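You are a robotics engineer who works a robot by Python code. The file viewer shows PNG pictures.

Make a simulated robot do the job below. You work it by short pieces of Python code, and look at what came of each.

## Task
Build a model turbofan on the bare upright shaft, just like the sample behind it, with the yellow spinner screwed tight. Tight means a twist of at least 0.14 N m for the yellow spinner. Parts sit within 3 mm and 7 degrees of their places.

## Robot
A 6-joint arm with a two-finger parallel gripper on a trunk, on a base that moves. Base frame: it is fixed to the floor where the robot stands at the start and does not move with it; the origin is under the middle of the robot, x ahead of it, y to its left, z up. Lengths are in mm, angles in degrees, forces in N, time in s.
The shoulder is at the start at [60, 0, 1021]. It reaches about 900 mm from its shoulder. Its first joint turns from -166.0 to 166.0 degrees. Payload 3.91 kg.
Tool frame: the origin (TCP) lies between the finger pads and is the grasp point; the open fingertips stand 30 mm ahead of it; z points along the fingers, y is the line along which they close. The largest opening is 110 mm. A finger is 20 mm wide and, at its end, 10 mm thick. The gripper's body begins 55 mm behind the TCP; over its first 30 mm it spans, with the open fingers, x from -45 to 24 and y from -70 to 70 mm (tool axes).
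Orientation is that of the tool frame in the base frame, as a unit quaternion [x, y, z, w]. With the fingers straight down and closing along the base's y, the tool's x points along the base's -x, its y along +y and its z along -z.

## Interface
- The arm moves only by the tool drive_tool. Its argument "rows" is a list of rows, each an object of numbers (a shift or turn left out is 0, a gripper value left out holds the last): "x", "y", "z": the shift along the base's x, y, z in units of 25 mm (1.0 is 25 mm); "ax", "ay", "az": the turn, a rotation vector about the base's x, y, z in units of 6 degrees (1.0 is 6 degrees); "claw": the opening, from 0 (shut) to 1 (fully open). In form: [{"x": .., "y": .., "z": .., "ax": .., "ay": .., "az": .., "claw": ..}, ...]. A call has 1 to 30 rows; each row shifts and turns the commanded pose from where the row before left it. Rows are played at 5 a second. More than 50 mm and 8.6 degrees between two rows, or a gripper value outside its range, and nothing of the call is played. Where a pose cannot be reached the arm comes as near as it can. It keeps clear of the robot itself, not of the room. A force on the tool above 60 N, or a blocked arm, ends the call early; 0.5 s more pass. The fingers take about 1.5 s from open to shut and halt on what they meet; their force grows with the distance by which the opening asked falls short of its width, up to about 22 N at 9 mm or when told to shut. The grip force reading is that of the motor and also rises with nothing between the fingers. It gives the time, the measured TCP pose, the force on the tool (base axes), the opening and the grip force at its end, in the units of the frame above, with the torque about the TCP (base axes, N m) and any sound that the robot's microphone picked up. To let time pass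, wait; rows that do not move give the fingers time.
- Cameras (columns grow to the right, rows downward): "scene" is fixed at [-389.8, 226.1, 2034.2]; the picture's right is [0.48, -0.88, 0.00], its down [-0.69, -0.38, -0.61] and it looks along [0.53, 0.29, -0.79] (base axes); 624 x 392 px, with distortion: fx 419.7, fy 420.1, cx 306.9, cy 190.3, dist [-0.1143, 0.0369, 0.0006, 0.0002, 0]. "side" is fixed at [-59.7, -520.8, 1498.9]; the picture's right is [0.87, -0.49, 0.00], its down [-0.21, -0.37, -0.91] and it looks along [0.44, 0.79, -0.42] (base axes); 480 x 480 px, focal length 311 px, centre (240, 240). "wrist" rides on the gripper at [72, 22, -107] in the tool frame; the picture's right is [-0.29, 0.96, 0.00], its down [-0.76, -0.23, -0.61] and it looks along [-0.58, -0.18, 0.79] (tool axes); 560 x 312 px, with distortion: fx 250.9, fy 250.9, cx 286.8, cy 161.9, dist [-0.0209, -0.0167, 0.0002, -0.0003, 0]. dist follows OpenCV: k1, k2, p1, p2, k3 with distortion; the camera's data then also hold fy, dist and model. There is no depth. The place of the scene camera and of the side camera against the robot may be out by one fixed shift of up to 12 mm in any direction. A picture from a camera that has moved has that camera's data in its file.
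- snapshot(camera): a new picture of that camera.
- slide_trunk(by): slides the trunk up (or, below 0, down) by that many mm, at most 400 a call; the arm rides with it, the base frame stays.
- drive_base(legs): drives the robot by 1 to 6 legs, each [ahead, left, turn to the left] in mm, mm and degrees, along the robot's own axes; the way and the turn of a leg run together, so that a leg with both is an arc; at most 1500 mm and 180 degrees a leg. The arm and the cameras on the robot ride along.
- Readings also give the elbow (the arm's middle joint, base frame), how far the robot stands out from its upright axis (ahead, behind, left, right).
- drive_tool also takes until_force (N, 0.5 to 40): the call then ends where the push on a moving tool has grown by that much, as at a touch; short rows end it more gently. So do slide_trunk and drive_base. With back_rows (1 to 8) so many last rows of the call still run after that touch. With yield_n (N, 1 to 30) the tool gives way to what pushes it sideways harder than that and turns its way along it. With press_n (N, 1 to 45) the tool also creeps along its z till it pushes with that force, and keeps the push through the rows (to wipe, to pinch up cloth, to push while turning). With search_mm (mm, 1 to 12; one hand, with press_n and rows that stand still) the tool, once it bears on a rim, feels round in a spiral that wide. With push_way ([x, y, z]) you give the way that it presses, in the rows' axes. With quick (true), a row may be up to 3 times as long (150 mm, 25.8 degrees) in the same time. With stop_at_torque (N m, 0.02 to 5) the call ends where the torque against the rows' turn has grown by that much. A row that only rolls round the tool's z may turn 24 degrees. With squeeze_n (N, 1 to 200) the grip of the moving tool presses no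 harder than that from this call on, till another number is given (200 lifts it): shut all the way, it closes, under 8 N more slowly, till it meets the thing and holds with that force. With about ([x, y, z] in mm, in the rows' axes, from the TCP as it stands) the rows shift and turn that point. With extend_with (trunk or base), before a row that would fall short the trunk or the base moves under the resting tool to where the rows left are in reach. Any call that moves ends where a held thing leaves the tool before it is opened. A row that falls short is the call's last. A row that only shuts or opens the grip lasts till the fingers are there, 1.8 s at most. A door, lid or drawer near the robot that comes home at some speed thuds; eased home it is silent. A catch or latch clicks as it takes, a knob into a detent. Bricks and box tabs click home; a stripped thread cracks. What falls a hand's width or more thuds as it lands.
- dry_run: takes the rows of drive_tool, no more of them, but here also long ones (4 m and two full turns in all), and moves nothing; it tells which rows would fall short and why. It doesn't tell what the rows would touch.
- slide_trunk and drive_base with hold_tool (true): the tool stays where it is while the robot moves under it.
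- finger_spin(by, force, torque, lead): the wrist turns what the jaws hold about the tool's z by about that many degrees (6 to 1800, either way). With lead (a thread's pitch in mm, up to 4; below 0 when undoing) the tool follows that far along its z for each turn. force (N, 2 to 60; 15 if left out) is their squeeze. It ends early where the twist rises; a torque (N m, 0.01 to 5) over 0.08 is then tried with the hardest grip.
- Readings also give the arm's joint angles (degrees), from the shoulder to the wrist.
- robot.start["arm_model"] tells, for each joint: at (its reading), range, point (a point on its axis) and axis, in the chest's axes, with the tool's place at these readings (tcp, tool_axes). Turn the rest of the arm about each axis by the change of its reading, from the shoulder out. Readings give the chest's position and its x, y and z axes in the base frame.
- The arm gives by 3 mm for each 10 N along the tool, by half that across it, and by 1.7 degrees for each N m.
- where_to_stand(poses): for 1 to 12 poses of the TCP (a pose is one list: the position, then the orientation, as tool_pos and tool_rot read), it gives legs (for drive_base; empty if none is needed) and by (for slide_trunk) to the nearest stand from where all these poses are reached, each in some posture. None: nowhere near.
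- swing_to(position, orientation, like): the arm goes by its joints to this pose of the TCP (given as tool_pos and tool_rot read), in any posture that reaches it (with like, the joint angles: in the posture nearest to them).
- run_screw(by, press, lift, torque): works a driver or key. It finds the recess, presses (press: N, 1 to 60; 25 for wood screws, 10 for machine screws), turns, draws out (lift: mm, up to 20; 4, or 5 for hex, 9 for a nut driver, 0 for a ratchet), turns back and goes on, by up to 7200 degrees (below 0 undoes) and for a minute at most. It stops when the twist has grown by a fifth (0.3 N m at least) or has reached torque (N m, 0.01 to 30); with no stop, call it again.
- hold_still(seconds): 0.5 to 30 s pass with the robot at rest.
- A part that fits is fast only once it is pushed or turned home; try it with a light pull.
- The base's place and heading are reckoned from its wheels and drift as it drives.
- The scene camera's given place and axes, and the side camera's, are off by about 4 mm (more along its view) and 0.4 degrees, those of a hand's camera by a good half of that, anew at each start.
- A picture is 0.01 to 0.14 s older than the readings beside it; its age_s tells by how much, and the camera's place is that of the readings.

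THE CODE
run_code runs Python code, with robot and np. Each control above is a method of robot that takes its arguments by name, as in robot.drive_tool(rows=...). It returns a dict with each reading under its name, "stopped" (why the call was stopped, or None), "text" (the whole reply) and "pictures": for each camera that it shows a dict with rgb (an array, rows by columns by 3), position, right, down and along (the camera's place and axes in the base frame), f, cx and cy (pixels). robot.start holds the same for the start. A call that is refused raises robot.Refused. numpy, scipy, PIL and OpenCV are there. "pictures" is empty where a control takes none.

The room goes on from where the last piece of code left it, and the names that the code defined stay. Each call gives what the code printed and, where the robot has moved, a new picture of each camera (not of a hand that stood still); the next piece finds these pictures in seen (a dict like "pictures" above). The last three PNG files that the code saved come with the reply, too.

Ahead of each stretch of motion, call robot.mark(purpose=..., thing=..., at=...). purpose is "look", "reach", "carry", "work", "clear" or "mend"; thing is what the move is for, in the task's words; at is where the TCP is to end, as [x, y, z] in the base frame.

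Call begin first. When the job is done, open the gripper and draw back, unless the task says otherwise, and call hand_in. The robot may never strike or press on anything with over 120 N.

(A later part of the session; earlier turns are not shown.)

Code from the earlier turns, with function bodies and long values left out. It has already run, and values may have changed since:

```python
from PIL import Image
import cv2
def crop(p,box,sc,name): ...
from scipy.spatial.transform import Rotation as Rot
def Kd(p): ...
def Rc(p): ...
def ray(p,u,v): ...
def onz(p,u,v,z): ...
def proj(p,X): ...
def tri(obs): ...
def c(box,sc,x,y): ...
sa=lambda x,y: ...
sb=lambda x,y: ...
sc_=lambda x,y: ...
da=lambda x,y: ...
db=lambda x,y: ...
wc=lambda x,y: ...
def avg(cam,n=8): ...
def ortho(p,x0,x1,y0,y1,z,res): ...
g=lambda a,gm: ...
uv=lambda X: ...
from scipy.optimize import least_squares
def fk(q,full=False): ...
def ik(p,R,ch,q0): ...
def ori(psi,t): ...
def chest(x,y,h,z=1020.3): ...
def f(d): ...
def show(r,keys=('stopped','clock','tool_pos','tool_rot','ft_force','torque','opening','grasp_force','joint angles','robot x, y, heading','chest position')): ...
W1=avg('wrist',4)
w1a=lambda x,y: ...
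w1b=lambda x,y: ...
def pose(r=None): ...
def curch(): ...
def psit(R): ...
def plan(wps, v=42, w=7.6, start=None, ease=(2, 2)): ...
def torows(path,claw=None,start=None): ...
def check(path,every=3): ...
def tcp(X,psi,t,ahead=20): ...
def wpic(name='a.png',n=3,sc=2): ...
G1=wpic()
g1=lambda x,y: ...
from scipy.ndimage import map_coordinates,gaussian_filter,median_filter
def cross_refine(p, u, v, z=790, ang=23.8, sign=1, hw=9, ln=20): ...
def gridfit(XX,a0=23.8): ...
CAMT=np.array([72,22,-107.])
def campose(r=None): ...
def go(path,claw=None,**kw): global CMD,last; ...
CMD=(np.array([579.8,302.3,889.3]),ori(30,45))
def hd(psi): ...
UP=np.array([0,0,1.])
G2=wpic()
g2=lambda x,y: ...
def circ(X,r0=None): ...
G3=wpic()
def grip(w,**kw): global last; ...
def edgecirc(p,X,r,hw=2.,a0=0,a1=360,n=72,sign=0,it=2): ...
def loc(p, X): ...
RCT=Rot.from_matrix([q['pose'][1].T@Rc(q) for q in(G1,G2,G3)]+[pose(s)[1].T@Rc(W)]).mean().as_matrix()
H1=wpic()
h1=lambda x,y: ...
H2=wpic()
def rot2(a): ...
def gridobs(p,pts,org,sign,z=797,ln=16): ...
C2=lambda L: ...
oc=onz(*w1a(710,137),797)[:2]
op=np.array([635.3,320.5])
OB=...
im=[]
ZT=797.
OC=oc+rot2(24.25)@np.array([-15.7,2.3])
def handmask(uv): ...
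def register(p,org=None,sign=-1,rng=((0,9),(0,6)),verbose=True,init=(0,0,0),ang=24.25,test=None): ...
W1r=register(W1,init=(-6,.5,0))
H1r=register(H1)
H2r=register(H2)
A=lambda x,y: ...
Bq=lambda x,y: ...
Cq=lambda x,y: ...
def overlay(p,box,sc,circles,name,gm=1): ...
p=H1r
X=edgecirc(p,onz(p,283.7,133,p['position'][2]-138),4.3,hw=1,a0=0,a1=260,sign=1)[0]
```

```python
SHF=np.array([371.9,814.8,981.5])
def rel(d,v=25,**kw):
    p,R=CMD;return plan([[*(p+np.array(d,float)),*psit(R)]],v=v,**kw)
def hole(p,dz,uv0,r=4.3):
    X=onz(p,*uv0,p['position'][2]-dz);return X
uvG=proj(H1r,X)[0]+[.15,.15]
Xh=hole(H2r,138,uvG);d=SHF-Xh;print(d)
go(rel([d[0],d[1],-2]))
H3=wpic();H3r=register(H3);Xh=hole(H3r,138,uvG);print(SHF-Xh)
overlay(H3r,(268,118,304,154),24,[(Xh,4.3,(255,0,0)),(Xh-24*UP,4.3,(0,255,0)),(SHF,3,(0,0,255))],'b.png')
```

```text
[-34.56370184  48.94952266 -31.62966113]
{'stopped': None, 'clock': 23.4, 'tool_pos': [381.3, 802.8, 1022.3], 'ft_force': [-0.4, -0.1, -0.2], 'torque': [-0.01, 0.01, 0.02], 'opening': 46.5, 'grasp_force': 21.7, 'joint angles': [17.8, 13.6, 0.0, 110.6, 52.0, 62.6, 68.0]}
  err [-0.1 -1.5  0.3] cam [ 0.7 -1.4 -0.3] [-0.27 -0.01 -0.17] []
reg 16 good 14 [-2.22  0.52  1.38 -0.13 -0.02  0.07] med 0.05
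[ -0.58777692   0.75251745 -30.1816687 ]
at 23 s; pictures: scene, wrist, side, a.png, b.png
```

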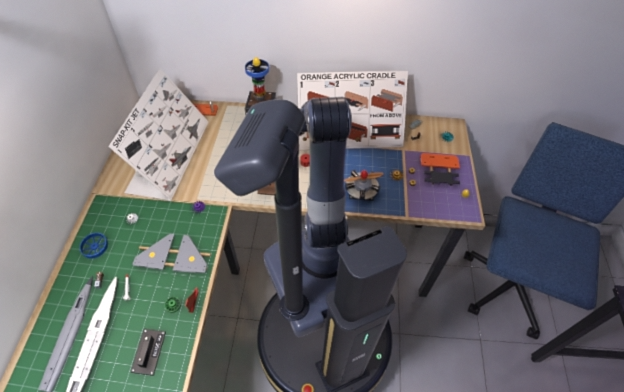

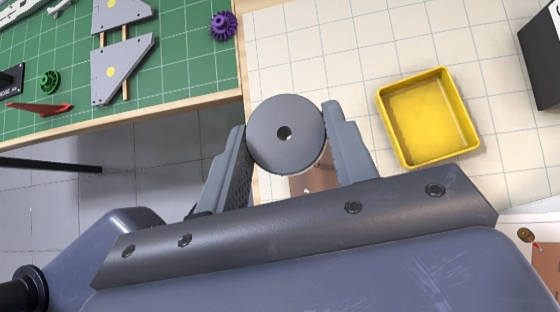

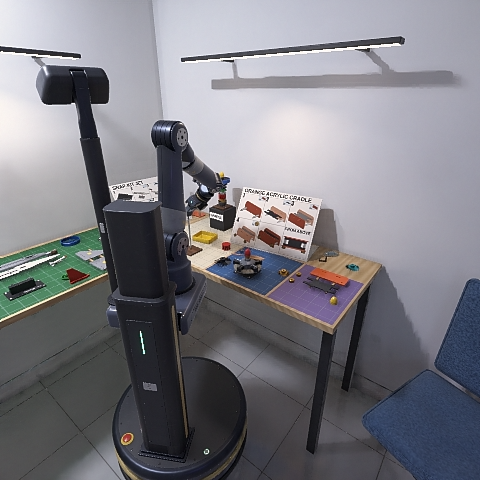

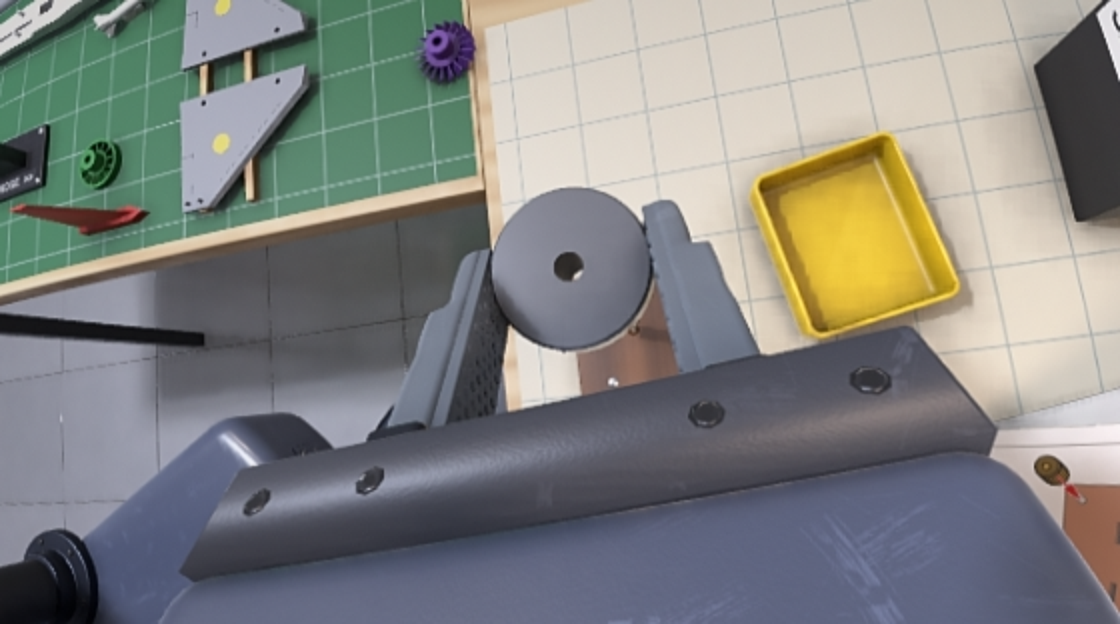

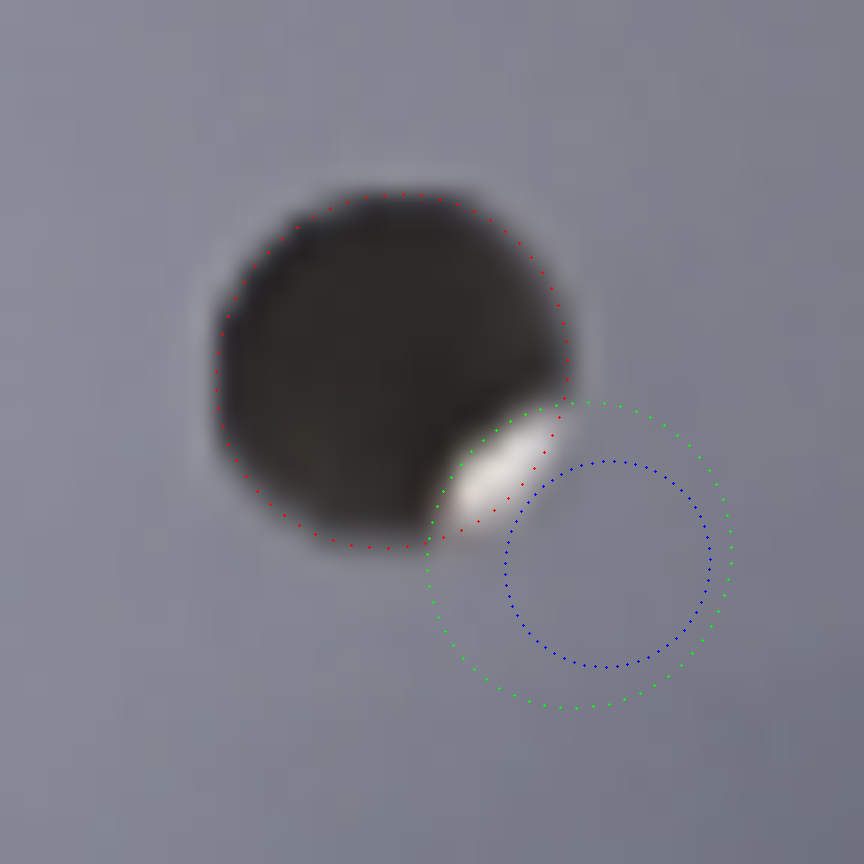

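```python
def down(dz,dxy=(0,0),step=5,first=3):
    p,R=CMD;p=p+np.r_[dxy,0];n=max(1,int(np.ceil((dz-first)/step)))
    return [(p-first*UP,R)]+[(p-(first+(dz-first)*(i+1)/n)*UP,R) for i in range(n)]
go(down(42,(-.5,.6)),until_force=4)
H4=wpic();H4r=register(H4);Xh=hole(H4r,138,uvG);print(SHF-Xh)
overlay(H4r,(262,112,304,154),20,[(Xh,4.3,(255,0,0)),(SHF,3,(0,0,255))],'b.png')
```

```text
{'stopped': "stopped in row 5: the force on the tool changed by as much as was asked; the commanded pose now lies on the row's line, as far along as the tool got", 'clock': 25.0, 'tool_pos': [380.4, 804.6, 1007.3], 'ft_force': [0.5, -0.7, 0.9], 'torque': [0.01, 0.01, -0.03], 'opening': 46.5, 'grasp_force': 21.6, 'joint angles': [17.6, 15.4, 0.0, 111.6, 53.4, 60.8, 65.6]}
  err [-0.5 -0.3 27.3] cam [-1.  -0.4 26.3] [-0.27 -0.01 -0.17] ["stopped in row 5: the force on the tool changed by as much as was asked; the commanded pose now lies on the row's line, as far along as the tool got"]
reg 15 good 13 [-0.5  -0.07  2.02 -0.06  0.    0.02] med 0.07
[ -0.07675933  -0.54702761 -15.42114199]
at 25 s; pictures: scene, wrist, side, a.png, b.png
```

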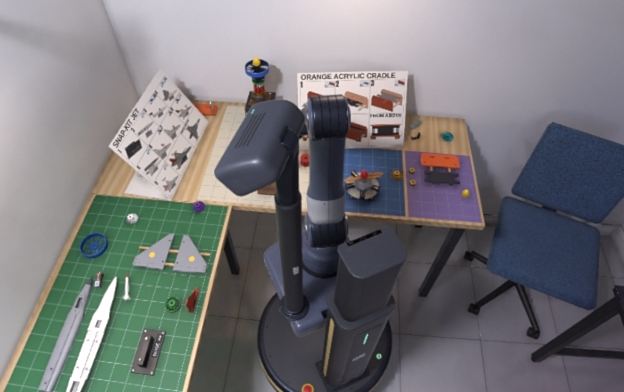

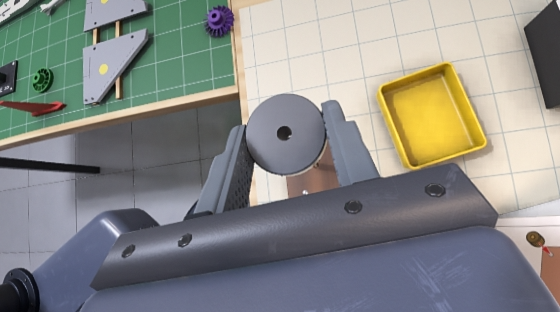

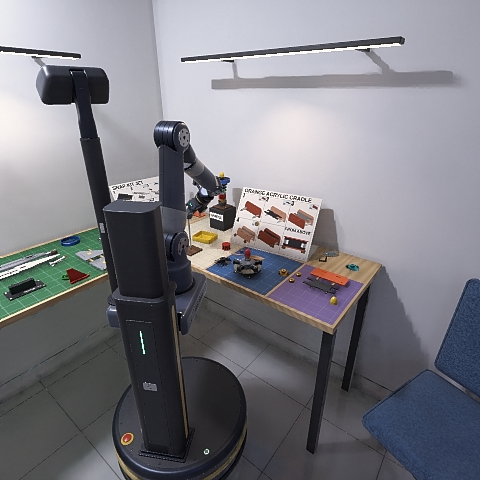

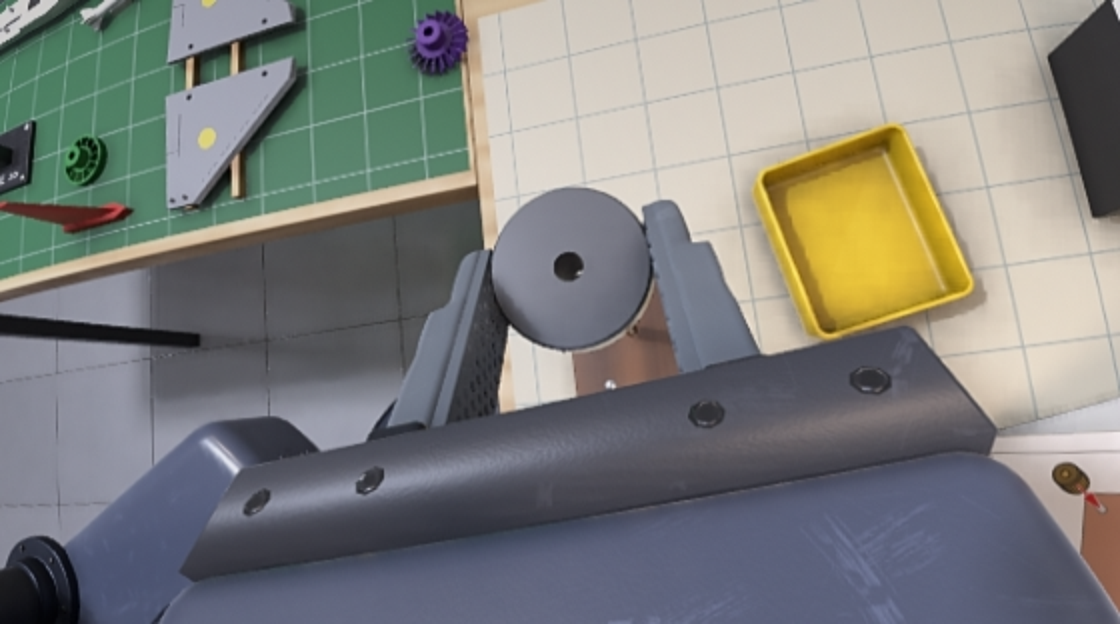

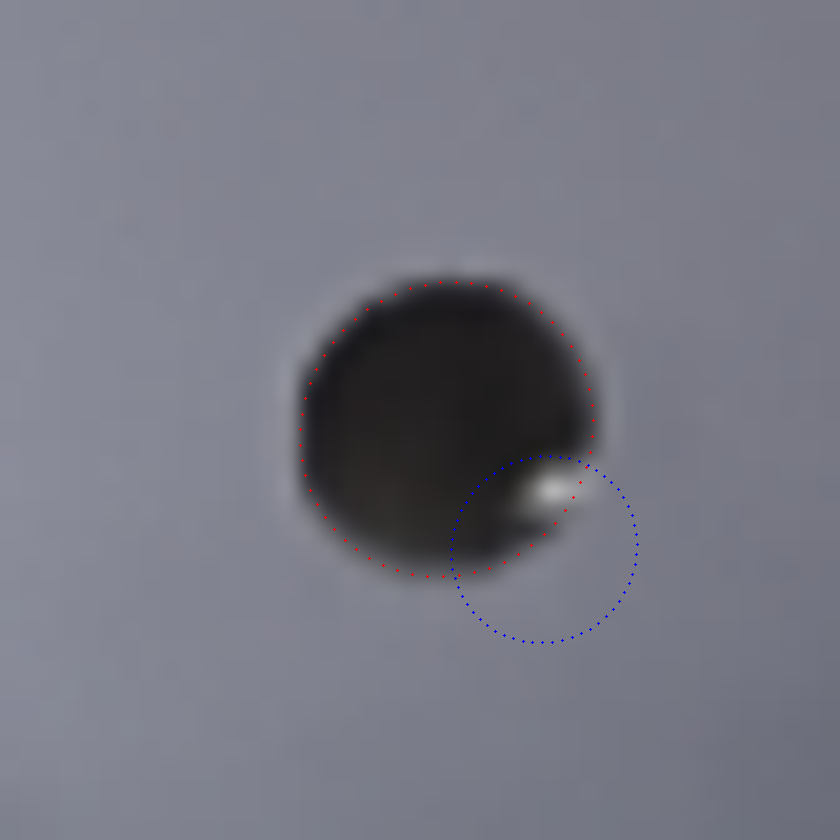

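```python
CMD=(np.array([380.9,804.9,1006.9]),ori(120,45))
go(down(32,(0,-.6),first=.3),until_force=8)
H5=wpic();H5r=register(H5);Xh=hole(H5r,138,uvG);print(SHF-Xh)
overlay(H5r,(256,106,304,154),18,[(Xh,4.3,(255,0,0)),(SHF,3,(0,0,255))],'b.png')
```

```text
{'stopped': None, 'clock': 27.0, 'tool_pos': [381.6, 802.5, 976.2], 'ft_force': [2.6, 0.6, -0.1], 'torque': [0.03, -0.02, -0.05], 'opening': 46.5, 'grasp_force': 21.8, 'joint angles': [17.8, 19.5, 0.0, 113.7, 56.4, 57.3, 59.5]}
  err [ 0.7 -1.8  1.3] cam [-0.7 -1.9 -0.4] [-0.16 -0.02 -0.27] []
reg 15 good 12 [-0.97  2.13  2.71 -0.19 -0.16  0.02] med 0.06
[-0.0849315  -0.0223716  15.69440319]
at 27 s; pictures: scene, wrist, side, a.png, b.png
```

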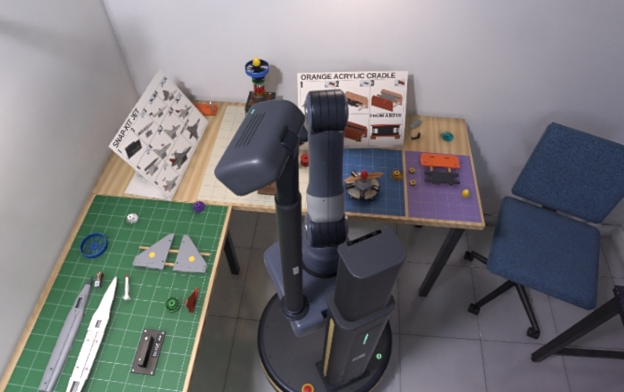

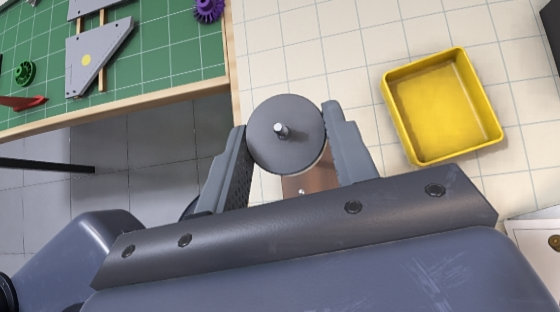

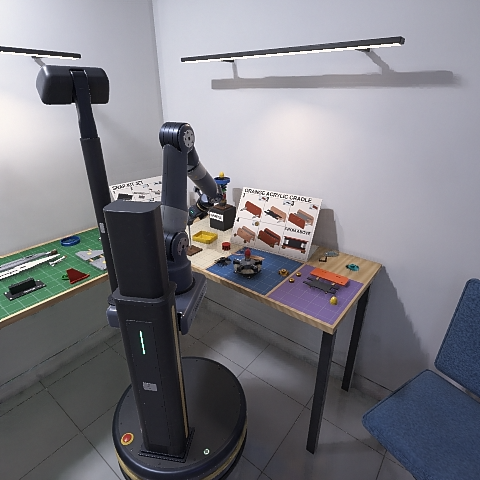

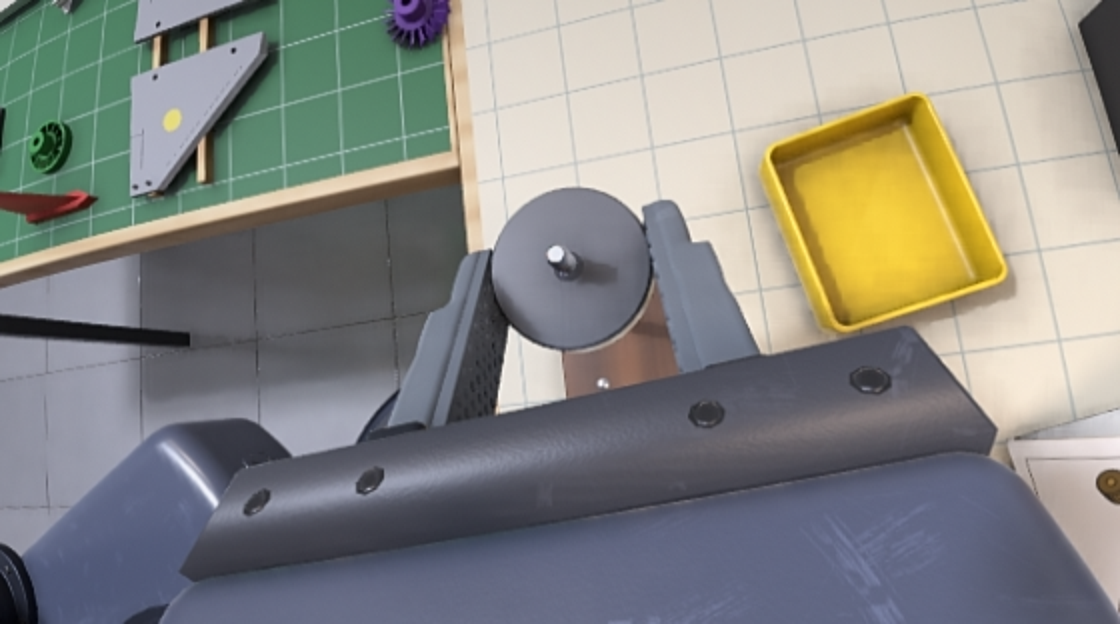

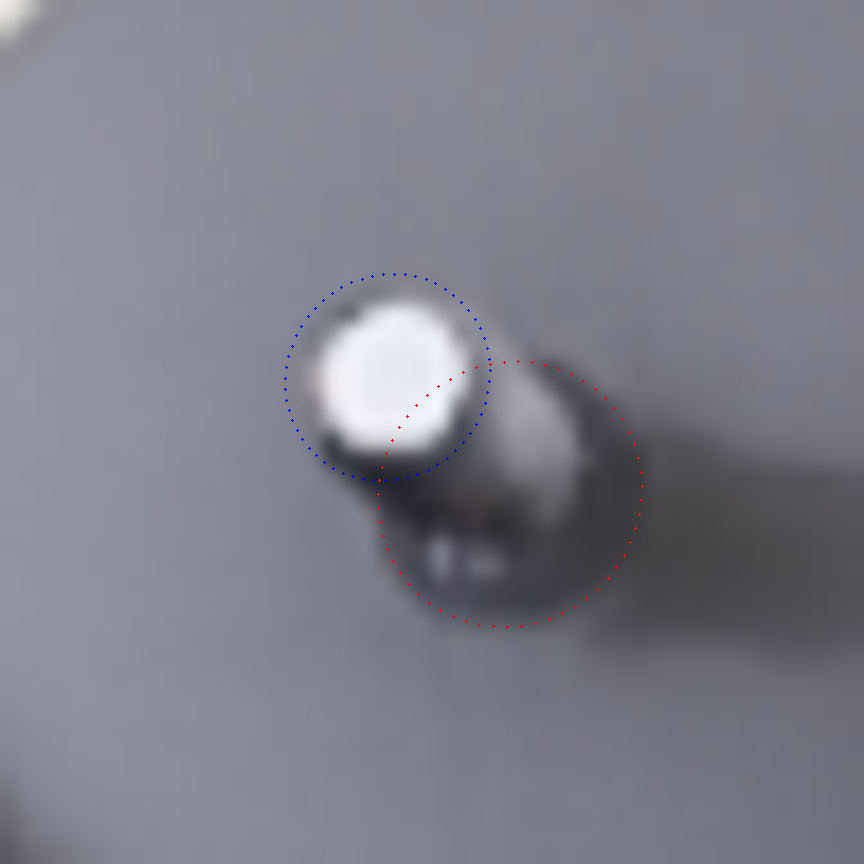

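```python
ch0=CMD[0].copy()
go(down(139,(.4,0),first=5),until_force=9)
H6=wpic();H6r=register(H6);Xh=hole(H6r,138,uvG);print(Xh)
```

```text
{'stopped': "stopped in row 28: the force on the tool changed by as much as was asked; the commanded pose now lies on the row's line, as far along as the tool got", 'clock': 33.3, 'tool_pos': [382.4, 803.1, 843.0], 'ft_force': [-1.0, -0.5, 2.8], 'torque': [0.06, -0.01, 0.03], 'opening': 46.3, 'grasp_force': 22.0, 'joint angles': [17.9, 42.1, 0.0, 116.2, 74.5, 46.8, 30.5]}
  err [ 1.1 -1.2  7.1] cam [1.3 0.2 6.3] [-0.16 -0.02 -0.27] ["stopped in row 28: the force on the tool changed by as much as was asked; the commanded pose now lies on the row's line, as far along as the tool got"]
reg 4 good 2 [-2.347e+01 -8.100e-01  2.020e+00  1.000e-02 -5.710e+00 -2.120e+00] med 0.01
[366.7274134  815.45252132 832.82284985]
at 33 s; pictures: scene, wrist, side, a.png
```

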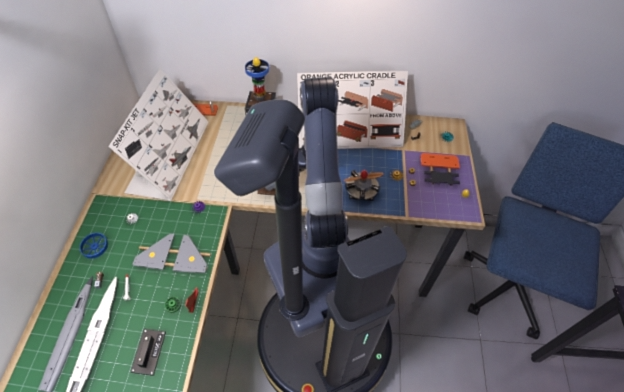

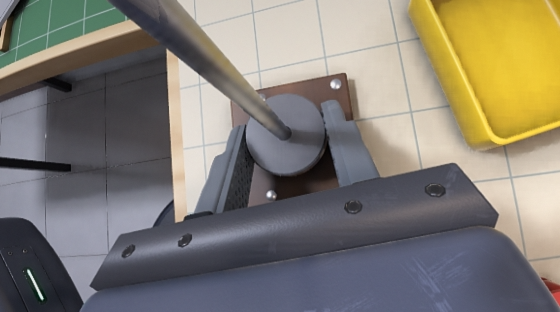

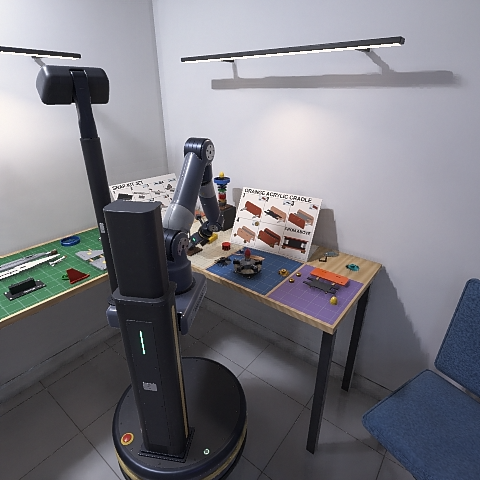

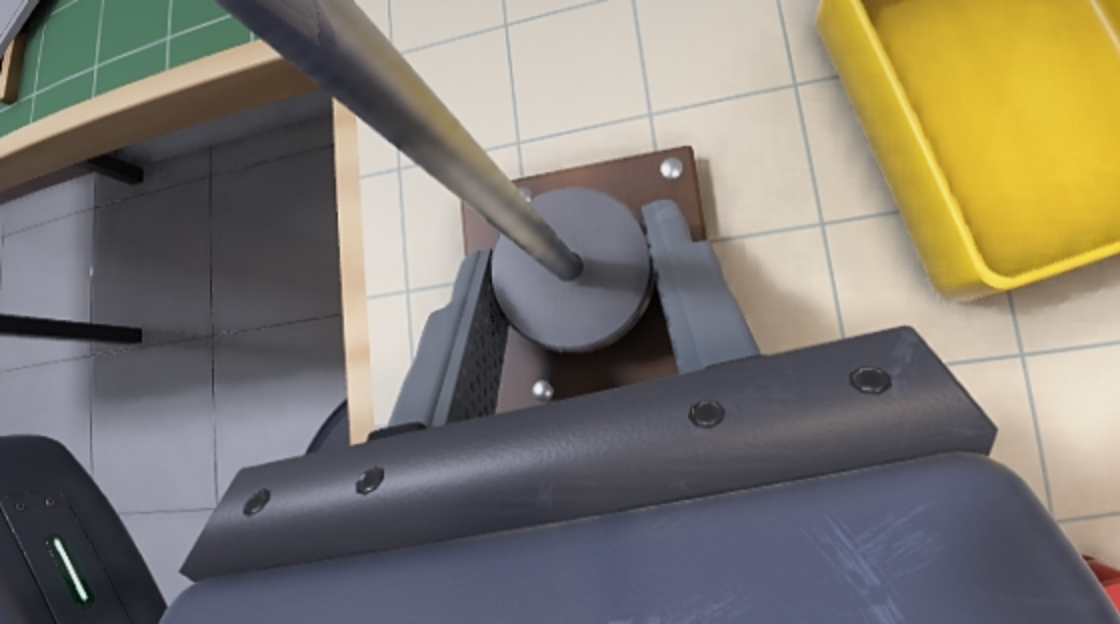

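```python
print('prop tip',tri([g1(192,208),A(130,268)]),'other',onz(*A(390,235),875),'spinner',tri([g1(12,290),A(237,259)]))
h2=lambda x,y:(H2r,*c((0,0),2,x,y));h3=lambda x,y:(H3r,*c((0,0),2,x,y));h5=lambda x,y:(H5r,*c((0,0),2,x,y))
print('green',tri([Bq(91,51),h3(89,162),h5(37,146)]),onz(*h3(89,162),817))
print('fin top',tri([Bq(20,84),h3(14,209)]),'fin foot',onz(*h3(148,214),798),onz(*h3(80,234),798))
print('purple',tri([h3(440,41),(W1r,*c((320,0),5,210,286))]))
print('poster BL',onz(*Bq(891,235),800))
# hand model: points in the tool frame
def boxpts(x,y,z,st=12):
    gs=[np.linspace(a,b,max(2,int((b-a)/st)+1)) for a,b in(x,y,z)];return np.array(np.meshgrid(*gs)).reshape(3,-1).T
def handpts(op):
    L=[boxpts((-45,24),(-70,70),(-85,-55)),boxpts((-45,35),(-62,62),(-135,-85)),boxpts((55,90),(4,40),(-128,-95))]
    for sg in(-1,1):
        L.append(boxpts((-10,10),sorted((sg*op/2,sg*(op/2+10))),(0,30),8));L.append(boxpts((-10,10),sorted((sg*op/2,sg*(op/2+17))),(-55,0),8))
    t=np.linspace(0,2*np.pi,20)
    for z in range(-255,-134,15):L.append(np.c_[52*np.cos(t),52*np.sin(t),0*t+z])
    return np.vstack(L)
OFF=np.array([-18,0,12.])
CAPS={'shaft':((371.9,814.8,800),(371.9,814.8,978),4),
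 'engine':((530,520,800),(530,520,898),15),'prop':((581,462,875),(479,580,875),12),
 'sample':((655,1030,800),(655,1030,1080),55)}
CYL={'engbody':(530,520,75,850),'tray':(488,876,68,825),'fan':(467,636,44,826),'red':(539,757.6,24,825),'nut1':(651,358,12,812),'nut2':(705,382,12,812),'cradle':(735,280,85,820),'spinner':(705,163,16,835),'box':(655,1030,78,920)}
def clear(path,op=60,skip=()):
    H=handpts(op);res={}
    pp=[CMD]+list(path);full=[]
    for a,b in zip(pp[:-1],pp[1:]):full+=[((a[0]+b[0])/2,b[1]),b]
    for i,(p,R) in enumerate(full):
        Q=p+H@R.T
        for n,(a,b,r) in CAPS.items():
            a=np.array(a,float);d=np.array(b)-a;t=np.clip((Q-a)@d/(d@d),0,1);v=np.linalg.norm(Q-a-t[:,None]*d,axis=1).min()-r
            if v<res.get(n,(1e9,))[0]:res[n]=(round(v),i//2)
        for n,(x,y,r,z) in CYL.items():
            v=np.hypot(np.maximum(np.hypot(Q[:,0]-x,Q[:,1]-y)-r,0),np.maximum(Q[:,2]-z,0)).min()
            if v<res.get(n,(1e9,))[0]:res[n]=(round(v),i//2)
    print('clearance',{n:v for n,v in res.items() if v[0]<70 and n not in skip})
CMD=(np.array([381.3,804.3,842.2]),ori(120,45))
def T(X,psi,z,back=0,t=45,fw=14.1):
    q=np.array([X[0],X[1],0])-(fw+back)*hd(psi);return [q[0],q[1],z,psi,t]
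gold=(658,426)
path=plan([[404,765,885,120,45],[505,600,990,100,45],[628,415,965,75,45],T(gold,70,868,20)],v=40);check(path,2);clear(path,60)
```

```text
prop tip (array([575.9, 454.3, 875.3]), [0.6, 0.6]) other [477.43300469 566.87393231 875.        ] spinner (array([525.9, 511.6, 889.8]), [1.3, 1.3])
green (array([-163.5,  820.5,  816.4]), [1.5, 1.4, 0.6]) [-165.14634514  820.74264171  817.        ]
fin top (array([-160.3,  760.1,  865.1]), [0.5, 0.5]) fin foot [-92.88305114 790.5524074  798.        ] [-175.08356957  751.48799485  798.        ]
purple (array([159.5, 990.3, 811.3]), [0.5, 0.5])
poster BL [583.52995905 813.00556082 800.        ]
0 [386. 797. 851.] [120.  45.] [ 19.  40. 116.  72.  48.  32.] 
2 [410. 755. 894.] [120.  45.] [ 28.  33. 117.  60.  54.  39.] 
4 [441. 703. 940.] [115.  45.] [ 39.  25. 116.  52.  62.  45.] 
6 [476. 646. 978.] [107.  45.] [ 51.  20. 113.  47.  69.  50.] 
8 [516. 583. 990.] [98. 45.] [ 62.  21. 108.  45.  73.  51.] 
10 [558. 518. 986.] [90. 45.] [ 72.  26. 102.  44.  75.  51.] 
12 [600. 455. 978.] [81. 45.] [79. 32. 94. 45. 75. 53.] 
14 [637. 404. 943.] [73. 45.] [83. 40. 88. 47. 72. 54.] 
16 [645. 394. 881.] [70. 45.] [84. 48. 88. 50. 66. 49.] 
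17 [646. 394. 868.] [70. 45.] [84. 49. 88. 51. 64. 48.] 
rows 18 max joint step 6.8
clearance {'shaft': (19, 0), 'engine': (43, 11), 'prop': (32, 16), 'engbody': (48, 17), 'tray': (20, 0), 'fan': (69, 0), 'red': (48, 0), 'nut1': (46, 17), 'nut2': (29, 17), 'cradle': (42, 17)}
at 33 s; pictures: none, as the robot has not moved
```

```python
CAPS['prop']=((576,454,875),(477,567,875),12);CAPS['engine']=((526,511,800),(526,511,898),15);CYL['engbody']=(526,511,75,850)
robot.mark(purpose='clear',thing='grey nozzle',at=[381,804,842])
grip(58)
robot.mark(purpose='reach',thing='gold turbine',at=[653,413,834])
path=plan([[404,765,888,120,45],[505,600,992,100,45],[632,412,965,75,45],T(gold,72,868,20)],v=40)
go(path,claw=lambda i,n:42 if i>6 else None)
K1=wpic();crop(K1,(240,80,340,180),9,'b.png')
```

```text
{'stopped': None, 'clock': 34.0, 'tool_pos': [382.5, 802.8, 843.1], 'ft_force': [0.3, 0.2, -0.3], 'torque': [0.0, -0.01, -0.01], 'opening': 58.3, 'grasp_force': 0.1}
{'stopped': None, 'clock': 38.5, 'tool_pos': [646.2, 391.5, 868.2], 'ft_force': [0.5, -0.5, 0.4], 'torque': [-0.01, 0.0, 0.04], 'opening': 42.4, 'grasp_force': 0.1, 'joint angles': [83.8, 49.9, 0.0, 86.4, 49.1, 65.7, 47.9]}
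  err [-1.3 -2.1  0.2] cam [-0.5 -1.2 -0.2] [-0.09  0.1  -0.29] []
at 39 s; pictures: scene, wrist, side, a.png, b.png
```

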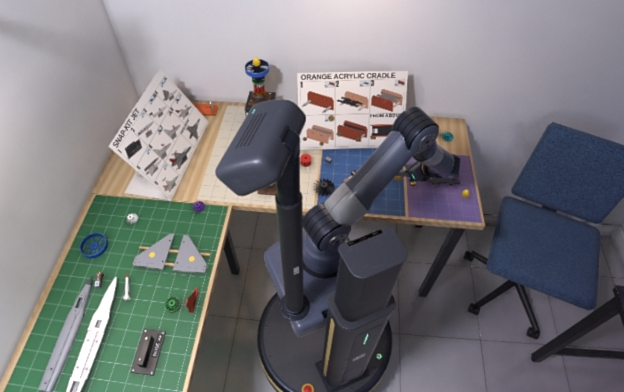

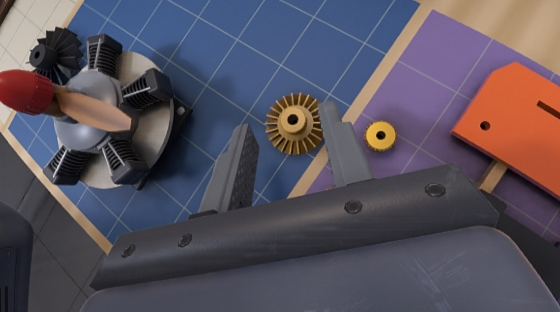

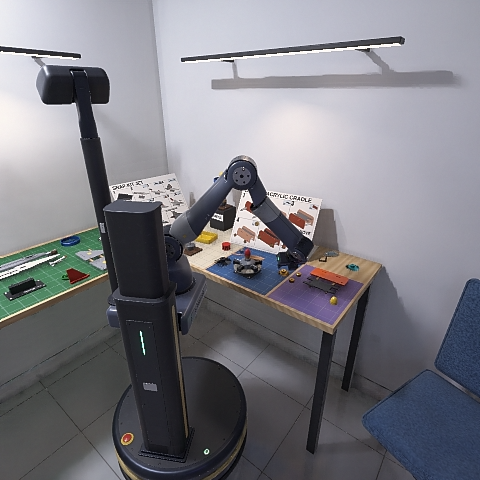

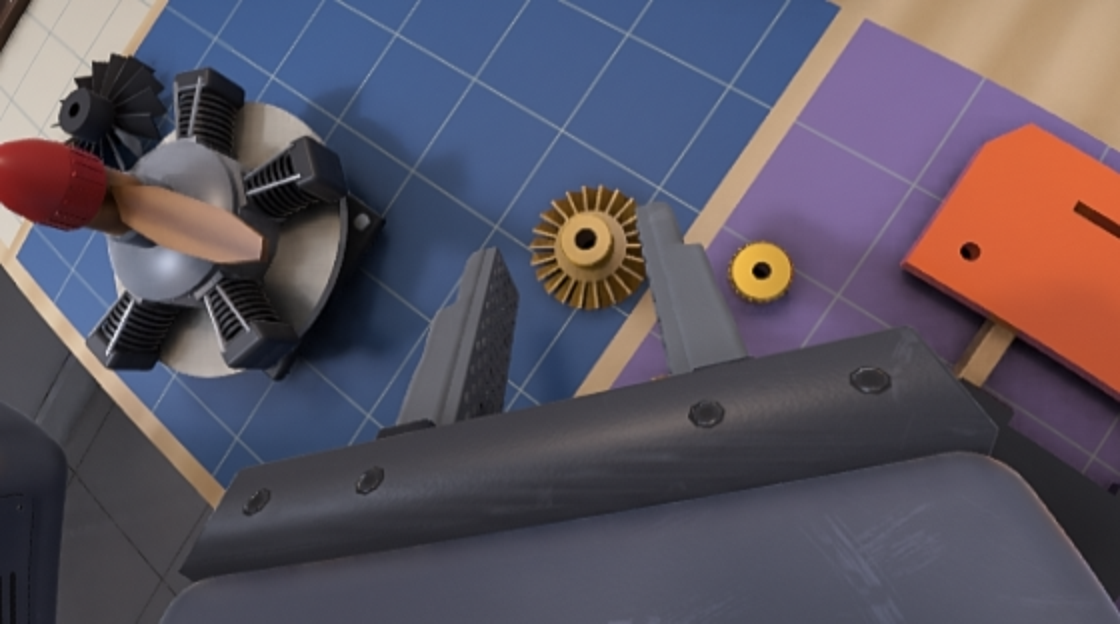

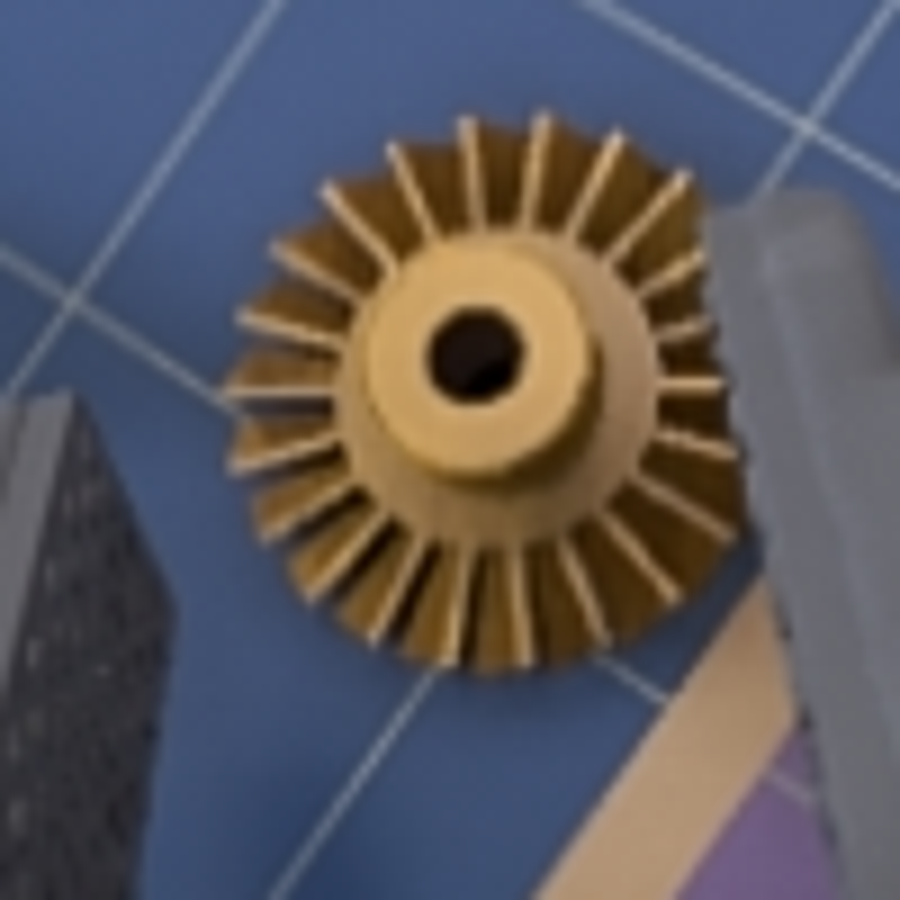

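```python
ob=onz(K1,*cross_refine(K1,*c((0,0),2,561,129),z=797,ang=24.25),797)[:2]
rg=((-5,4),(-2,4))
K1r=register(K1,ob,1,rg);G1r=register(G1,ob,1,rg);G2r=register(G2,ob,1,rg)
k=lambda x,y:(K1r,*c((240,80),9,x,y))
print('top',tri([k(476,355),(G1r,*c((180,20),9,240,272)),(G2r,*c((0,0),2,401,24))]))
print('disc',tri([k(496,389),(G1r,*c((180,20),9,283,323))]))
print('fan top',tri([(K1r,*c((0,0),2,73,109)),A(589,259)]))
X=tri([k(476,355),(G1r,*c((180,20),9,240,272)),(G2r,*c((0,0),2,401,24))])[0]
print(edgecirc(K1r,X,4.3,hw=1,sign=1),edgecirc(K1r,X,10,hw=1),loc(K1r,X),K1r['position'])
# finger corners against the camera
for q,y in[((72,392),-21.2),((174,605),-21.2)]:
    o,r=ray(*k(*q));R=Rc(K1r)@RCT.T;t=K1r['position']-R@CAMT
    ol=R.T@(o-t);rl=R.T@r;Pn=ol+rl*((y-1.3)-ol[1])/rl[1];print(Pn.round(1),loc(K1r,t+R@Pn))
```

```text
reg 7 good 2 [-4.34 -3.33  4.87  0.07 -0.8  -0.66] med 0.23
reg 11 good 8 [ 0.36 -2.32 -0.92  0.04  0.06  0.1 ] med 0.07
reg 11 good 8 [-0.16 -1.33  2.28 -0.18  0.1  -0.03] med 0.04
top (array([656.5, 422.2, 815.9]), [0.2, 0.3, 0.3])
disc (array([656.2, 421.7, 807.2]), [0.4, 0.4])
fan top (array([465.4, 638.3, 819. ]), [0.9, 0.9])
(array([656.45, 421.99, 815.9 ]), np.float64(8.4), np.float64(0.07)) (array([656.38, 422.5 , 815.9 ]), np.float64(19.98), np.float64(0.41)) [ 35.15  -0.47 -56.58] [655.96296383 358.86866425 999.2734437 ]
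[  8.1 -22.5  28.9] [ 26.23  22.32 -14.92]
[-11.  -22.5  30.3] [ 13.71  22.14 -29.48]
at 39 s; pictures: none, as the robot has not moved
```

```python
def cross2(p,X,gr,ang,sign,hw,ln=13):
    a=np.radians(ang);e=[np.array([np.cos(a),np.sin(a),0]),np.array([-np.sin(a),np.cos(a),0])];X=X.copy();ok=True
    for k in(0,1):
        ss=np.arange(-hw-4,hw+4.01,.1);ts=np.r_[np.linspace(-ln,-2,14),np.linspace(2,ln,14)]
        q=proj(p,(X+ss[:,None,None]*e[k]+ts[None,:,None]*e[1-k]).reshape(-1,3))
        M=sign*map_coordinates(gr,[q[:,1],q[:,0]],order=3,prefilter=False,mode='nearest').reshape(len(ss),-1)
        pk=[]
        for pr in(M[:,:14].mean(1),M[:,14:].mean(1)):
            pr=gaussian_filter(pr,3);rd=pr[30:-30]-np.maximum(pr[:-60],pr[60:]);i=rd.argmax()+30
            i=i-10+pr[i-10:i+11].argmax();pk.append(ss[i]);ok&=rd.max()>3
        ok&=abs(pk[0]-pk[1])<.8;X=X+np.mean(pk)*e[k]
    return X,ok
def register(p,org=None,sign=-1,rng=((0,9),(0,6)),verbose=True,init=(0,0,0),ang=24.25):
    org=OC if org is None else org
    q=dict(p);q['position']=p['position']+np.array(init,float);R0_=Rc(p);p0=q['position'].copy();gr=p['rgb'].astype(float)[...,0]*.6+p['rgb'][...,1]*.4
    def mk(x):
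        R=Rot.from_rotvec(x[3:],degrees=True).as_matrix()@R0_;t=dict(p);t.update(position=p0+x[:3],right=R[:,0],down=R[:,1],along=R[:,2]);return t
    for it in range(3):
        Xs=[];Ys=[]
        for i in range(rng[0][0],rng[0][1]+1):
            for j in range(rng[1][0],rng[1][1]+1):
                X=np.r_[org+rot2(ang)@np.array([i,j])*50,ZT]
                if ((X-q['position'])@q['along'])/np.linalg.norm(X-q['position'])<.6 or handmask(proj(q,X)[0]):continue
                Y,ok=cross2(q,X,gr,ang,sign,5 if it==0 else 2)
                if ok:Xs.append(X);Ys.append(Y)
        if len(Xs)<3: print('few points',len(Xs));return q
        Xs=np.array(Xs);Ys=np.array(Ys);dd=Ys-Xs;m=np.linalg.norm(dd-np.median(dd,0),axis=1)<(3 if it==0 else 1.2)
        Xs=Xs[m];Us=proj(q,Ys[m])
        f=lambda x:np.r_[(proj(mk(x),Xs)-Us).ravel()/.15,(x[:3]-[0,0,1.2])/2,x[3:]/.2]
        r=least_squares(f,np.zeros(6),loss='soft_l1');q=mk(r.x)
    e=np.abs(r.fun[:-6])*.15
    if verbose:print('reg',len(Xs),'good',(e.reshape(-1,2).max(1)<.4).sum(),r.x.round(2),'med',np.median(e).round(2))
    return q
K1r=register(K1,ob,1,rg);G1r=register(G1,ob,1,rg);G2r=register(G2,ob,1,rg)
X,e=tri([k(476,355),(G1r,*c((180,20),9,240,272)),(G2r,*c((0,0),2,401,24))]);print(X,e)
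print('disc',tri([k(496,389),(G1r,*c((180,20),9,283,323))]))
print('fan top',tri([(K1r,*c((0,0),2,73,109)),A(589,259)]))
print(edgecirc(K1r,X,4.3,hw=1,sign=1),loc(K1r,X),K1r['position'])
for p in(H2,H3,H4,H5,H6):print(hole(register(p),138,uvG))
```

```text
reg 15 good 15 [ 0.21 -0.33  1.86 -0.15  0.06  0.05] med 0.01
reg 17 good 17 [-0.29 -2.94  1.27 -0.14  0.16 -0.03] med 0.05
reg 15 good 15 [ 0.02 -1.33  2.18 -0.17  0.14 -0.03] med 0.06
[657.6 424.  813.7] [0.1, 0.2, 0.1]
disc (array([657.2, 423.7, 804.2]), [0.2, 0.2])
fan top (array([465. , 637.7, 818.6]), [0.2, 0.2])
(array([657.46, 423.91, 813.7 ]), np.float64(8.34), np.float64(0.07)) [ 3.426e+01  2.000e-02 -5.584e+01] [660.50870943 361.86549146 996.26267371]
reg 26 good 26 [-2.43  1.11  1.18 -0.23 -0.24 -0.14] med 0.05
[ 406.53146238  765.92186851 1013.28372455]
reg 18 good 18 [-2.28  0.53  1.3  -0.13 -0.02  0.08] med 0.04
[ 372.44155656  814.05466908 1011.59983245]
reg 17 good 17 [-0.86  0.31  2.22 -0.13 -0.04  0.01] med 0.05
[371.74533912 815.57962137 997.11664125]
reg 19 good 19 [-1.07  1.89  2.59 -0.15 -0.17  0.03] med 0.04
[371.91159401 814.67390169 965.68659303]
reg 6 good 6 [-2.76 -0.13  1.2  -0.14 -0.05  0.05] med 0.02
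[372.28961297 815.03454207 832.00313484]
at 39 s; pictures: none, as the robot has not moved
```

```python
def approach(l,dz,fw=13.7,lf=1.3,v=20):
    p,R=CMD;psi,t=psit(R);d=(l[0]-fw)*hd(psi)+(l[1]-lf)*hd(psi+90)
    return plan([[*(p+.75*d-.5*dz*UP),psi,t],[*(p+d-dz*UP),psi,t]],v=v)
go(approach(loc(K1r,[657.46,423.91,813.7]),34.6))
K2=wpic('b.png');K2r=register(K2,ob,1,rg);print(loc(K2r,[657.46,423.91,813.7]))
l=loc(K2r,edgecirc(K2r,[657.46,423.91,813.7],4.2,hw=1,sign=1)[0]);print(l)
if abs(l[0]-13.7)<2 and abs(l[1]-1.3)<2:
    grip(0);K3=wpic()
```

```text
{'stopped': None, 'clock': 39.8, 'tool_pos': [656.0, 410.1, 834.8], 'ft_force': [1.1, -0.3, 7.3], 'torque': [0.09, -0.03, 0.03], 'opening': 42.3, 'grasp_force': 0.0, 'joint angles': [81.4, 54.1, 0.0, 86.4, 52.2, 61.9, 45.4]}
  err [ 1.1 -2.5  1.4] cam [ 0.4 -0.2  0.1] [ 0.05  0.02 -0.13] []
reg 10 good 10 [ 0.06 -1.22  3.12 -0.23  0.06  0.09] med 0.02
[ 13.44   1.94 -22.73]
[ 13.44   1.94 -22.73]
{'stopped': None, 'clock': 40.6, 'tool_pos': [655.5, 410.0, 834.8], 'ft_force': [-1.3, -0.2, 8.0], 'torque': [0.07, -0.03, -0.01], 'opening': 17.9, 'grasp_force': 22.6}
at 41 s; pictures: scene, wrist, side, b.png, a.png
```

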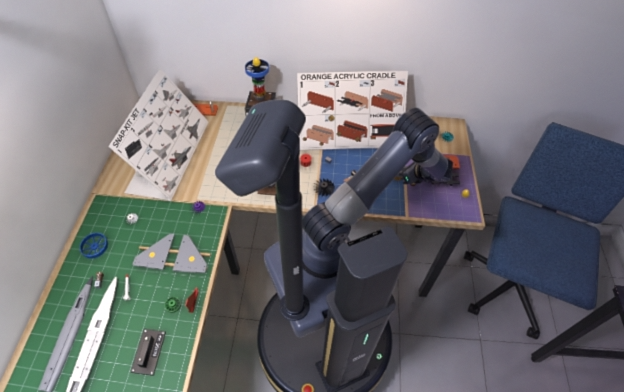

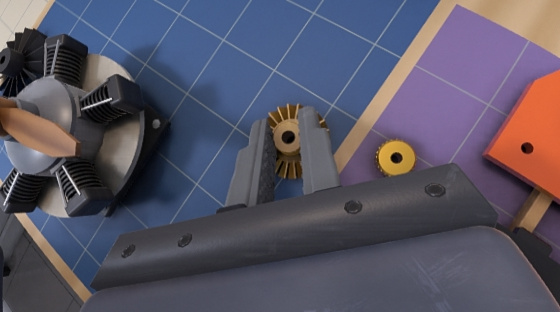

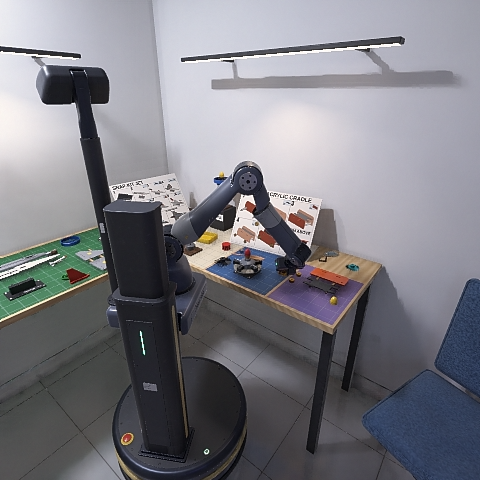

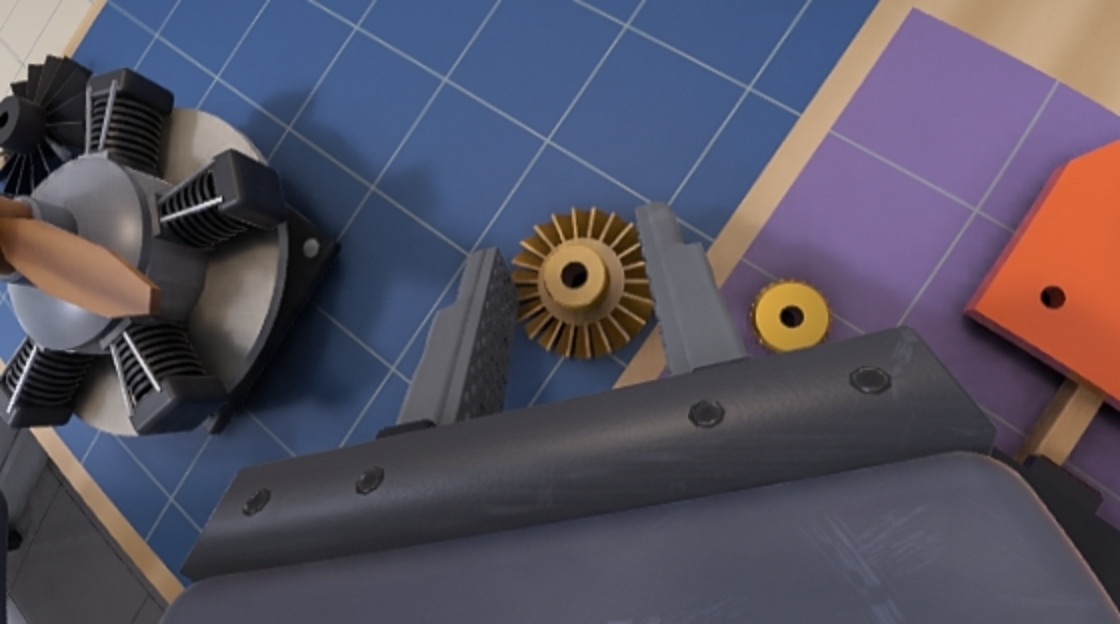

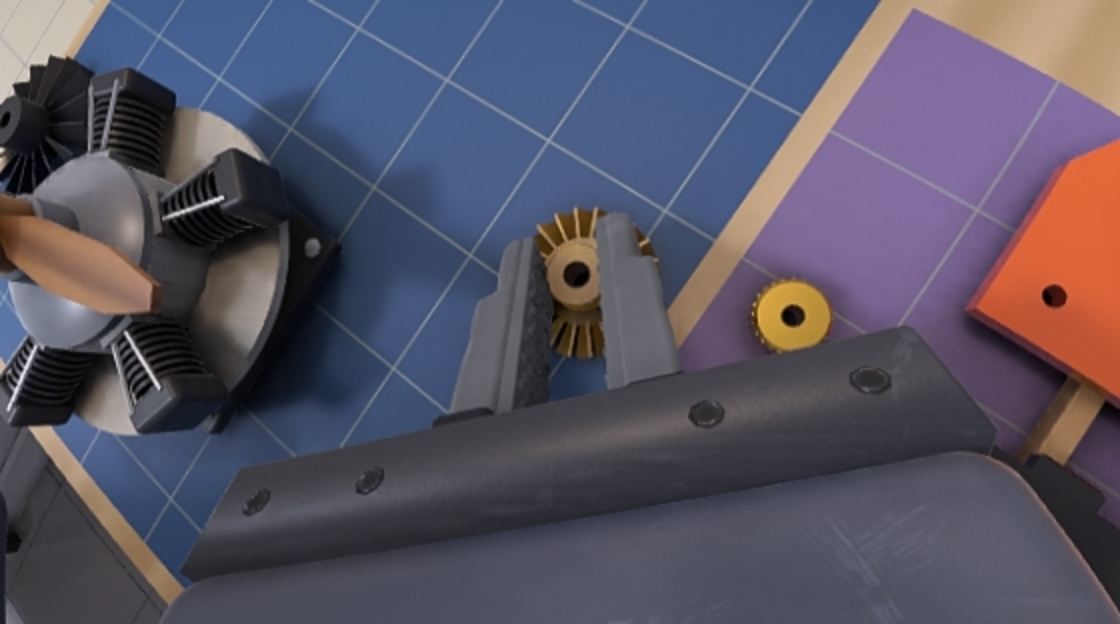

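```python
robot.mark(purpose='carry',thing='gold turbine',at=[381,804,870])
HOV=np.array([381.1,804.3])
p=CMD[0]
path=plan([[p[0]+2,p[1]-2,905,73,45],[590,500,1015,86,45],[470,690,1036,108,45],[*HOV,1028,120,45]],v=40);check(path,3);clear(path,20)
go(path)
def inhand(dz,uv0=(287,137),name='b.png',h=17.5,a0=0,a1=260,r=4.25,gm=1):
    P_=wpic();Pr=register(P_);X,d,e=edgecirc(Pr,hole(Pr,dz,uv0),r,hw=1.3,a0=a0,a1=a1,sign=1)
    print('bore',X,d,e,'loc',loc(Pr,X),'to shaft',(SHF-X).round(2))
    overlay(Pr,(240,92,340,192),9,[(X,r,(255,0,0)),(X-h*UP,r,(0,255,0)),(SHF,3,(0,0,255))],name,gm)
    return Pr,X
Pr,X=inhand(149.3)
```

```text
0 [656. 412. 846.] [72. 45.] [81. 53. 86. 52. 63. 46.] 
3 [648. 422. 944.] [75. 45.] [80. 41. 86. 47. 72. 55.] 
6 [ 595.  493. 1013.] [85. 45.] [74. 27. 94. 44. 78. 57.] 
9 [ 535.  588. 1030.] [97. 45.] [ 61.  18. 103.  45.  77.  58.] 
12 [ 474.  684. 1036.] [107.  45.] [ 44.  13. 108.  47.  73.  62.] 
15 [ 405.  775. 1032.] [117.  45.] [ 24.  12. 110.  51.  66.  67.] 
17 [ 381.  804. 1028.] [120.  45.] [ 18.  13. 110.  52.  63.  69.] 
rows 18 max joint step 6.7
clearance {'shaft': (19, 17), 'prop': (34, 0), 'engbody': (57, 0), 'nut1': (35, 0), 'nut2': (28, 0), 'cradle': (27, 0)}
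{'stopped': None, 'clock': 45.3, 'tool_pos': [381.7, 801.4, 1030.3], 'ft_force': [0.6, 0.0, -0.2], 'torque': [0.0, -0.01, 0.01], 'opening': 17.8, 'grasp_force': 22.0, 'joint angles': [18.0, 13.0, 0.0, 110.0, 51.6, 63.7, 69.1]}
  err [ 0.6 -2.9  2.3] cam [-0.8 -1.7  0.8] [-0.24  0.26 -0.15] []
reg 22 good 21 [-0.81  1.12  1.05 -0.12 -0.   -0.02] med 0.05
bore [ 371.81  814.93 1007.05] 7.26 0.29 loc [ 14.11   1.33 -22.69] to shaft [  0.09  -0.13 -25.55]
at 45 s; pictures: scene, wrist, side, a.png, b.png
```

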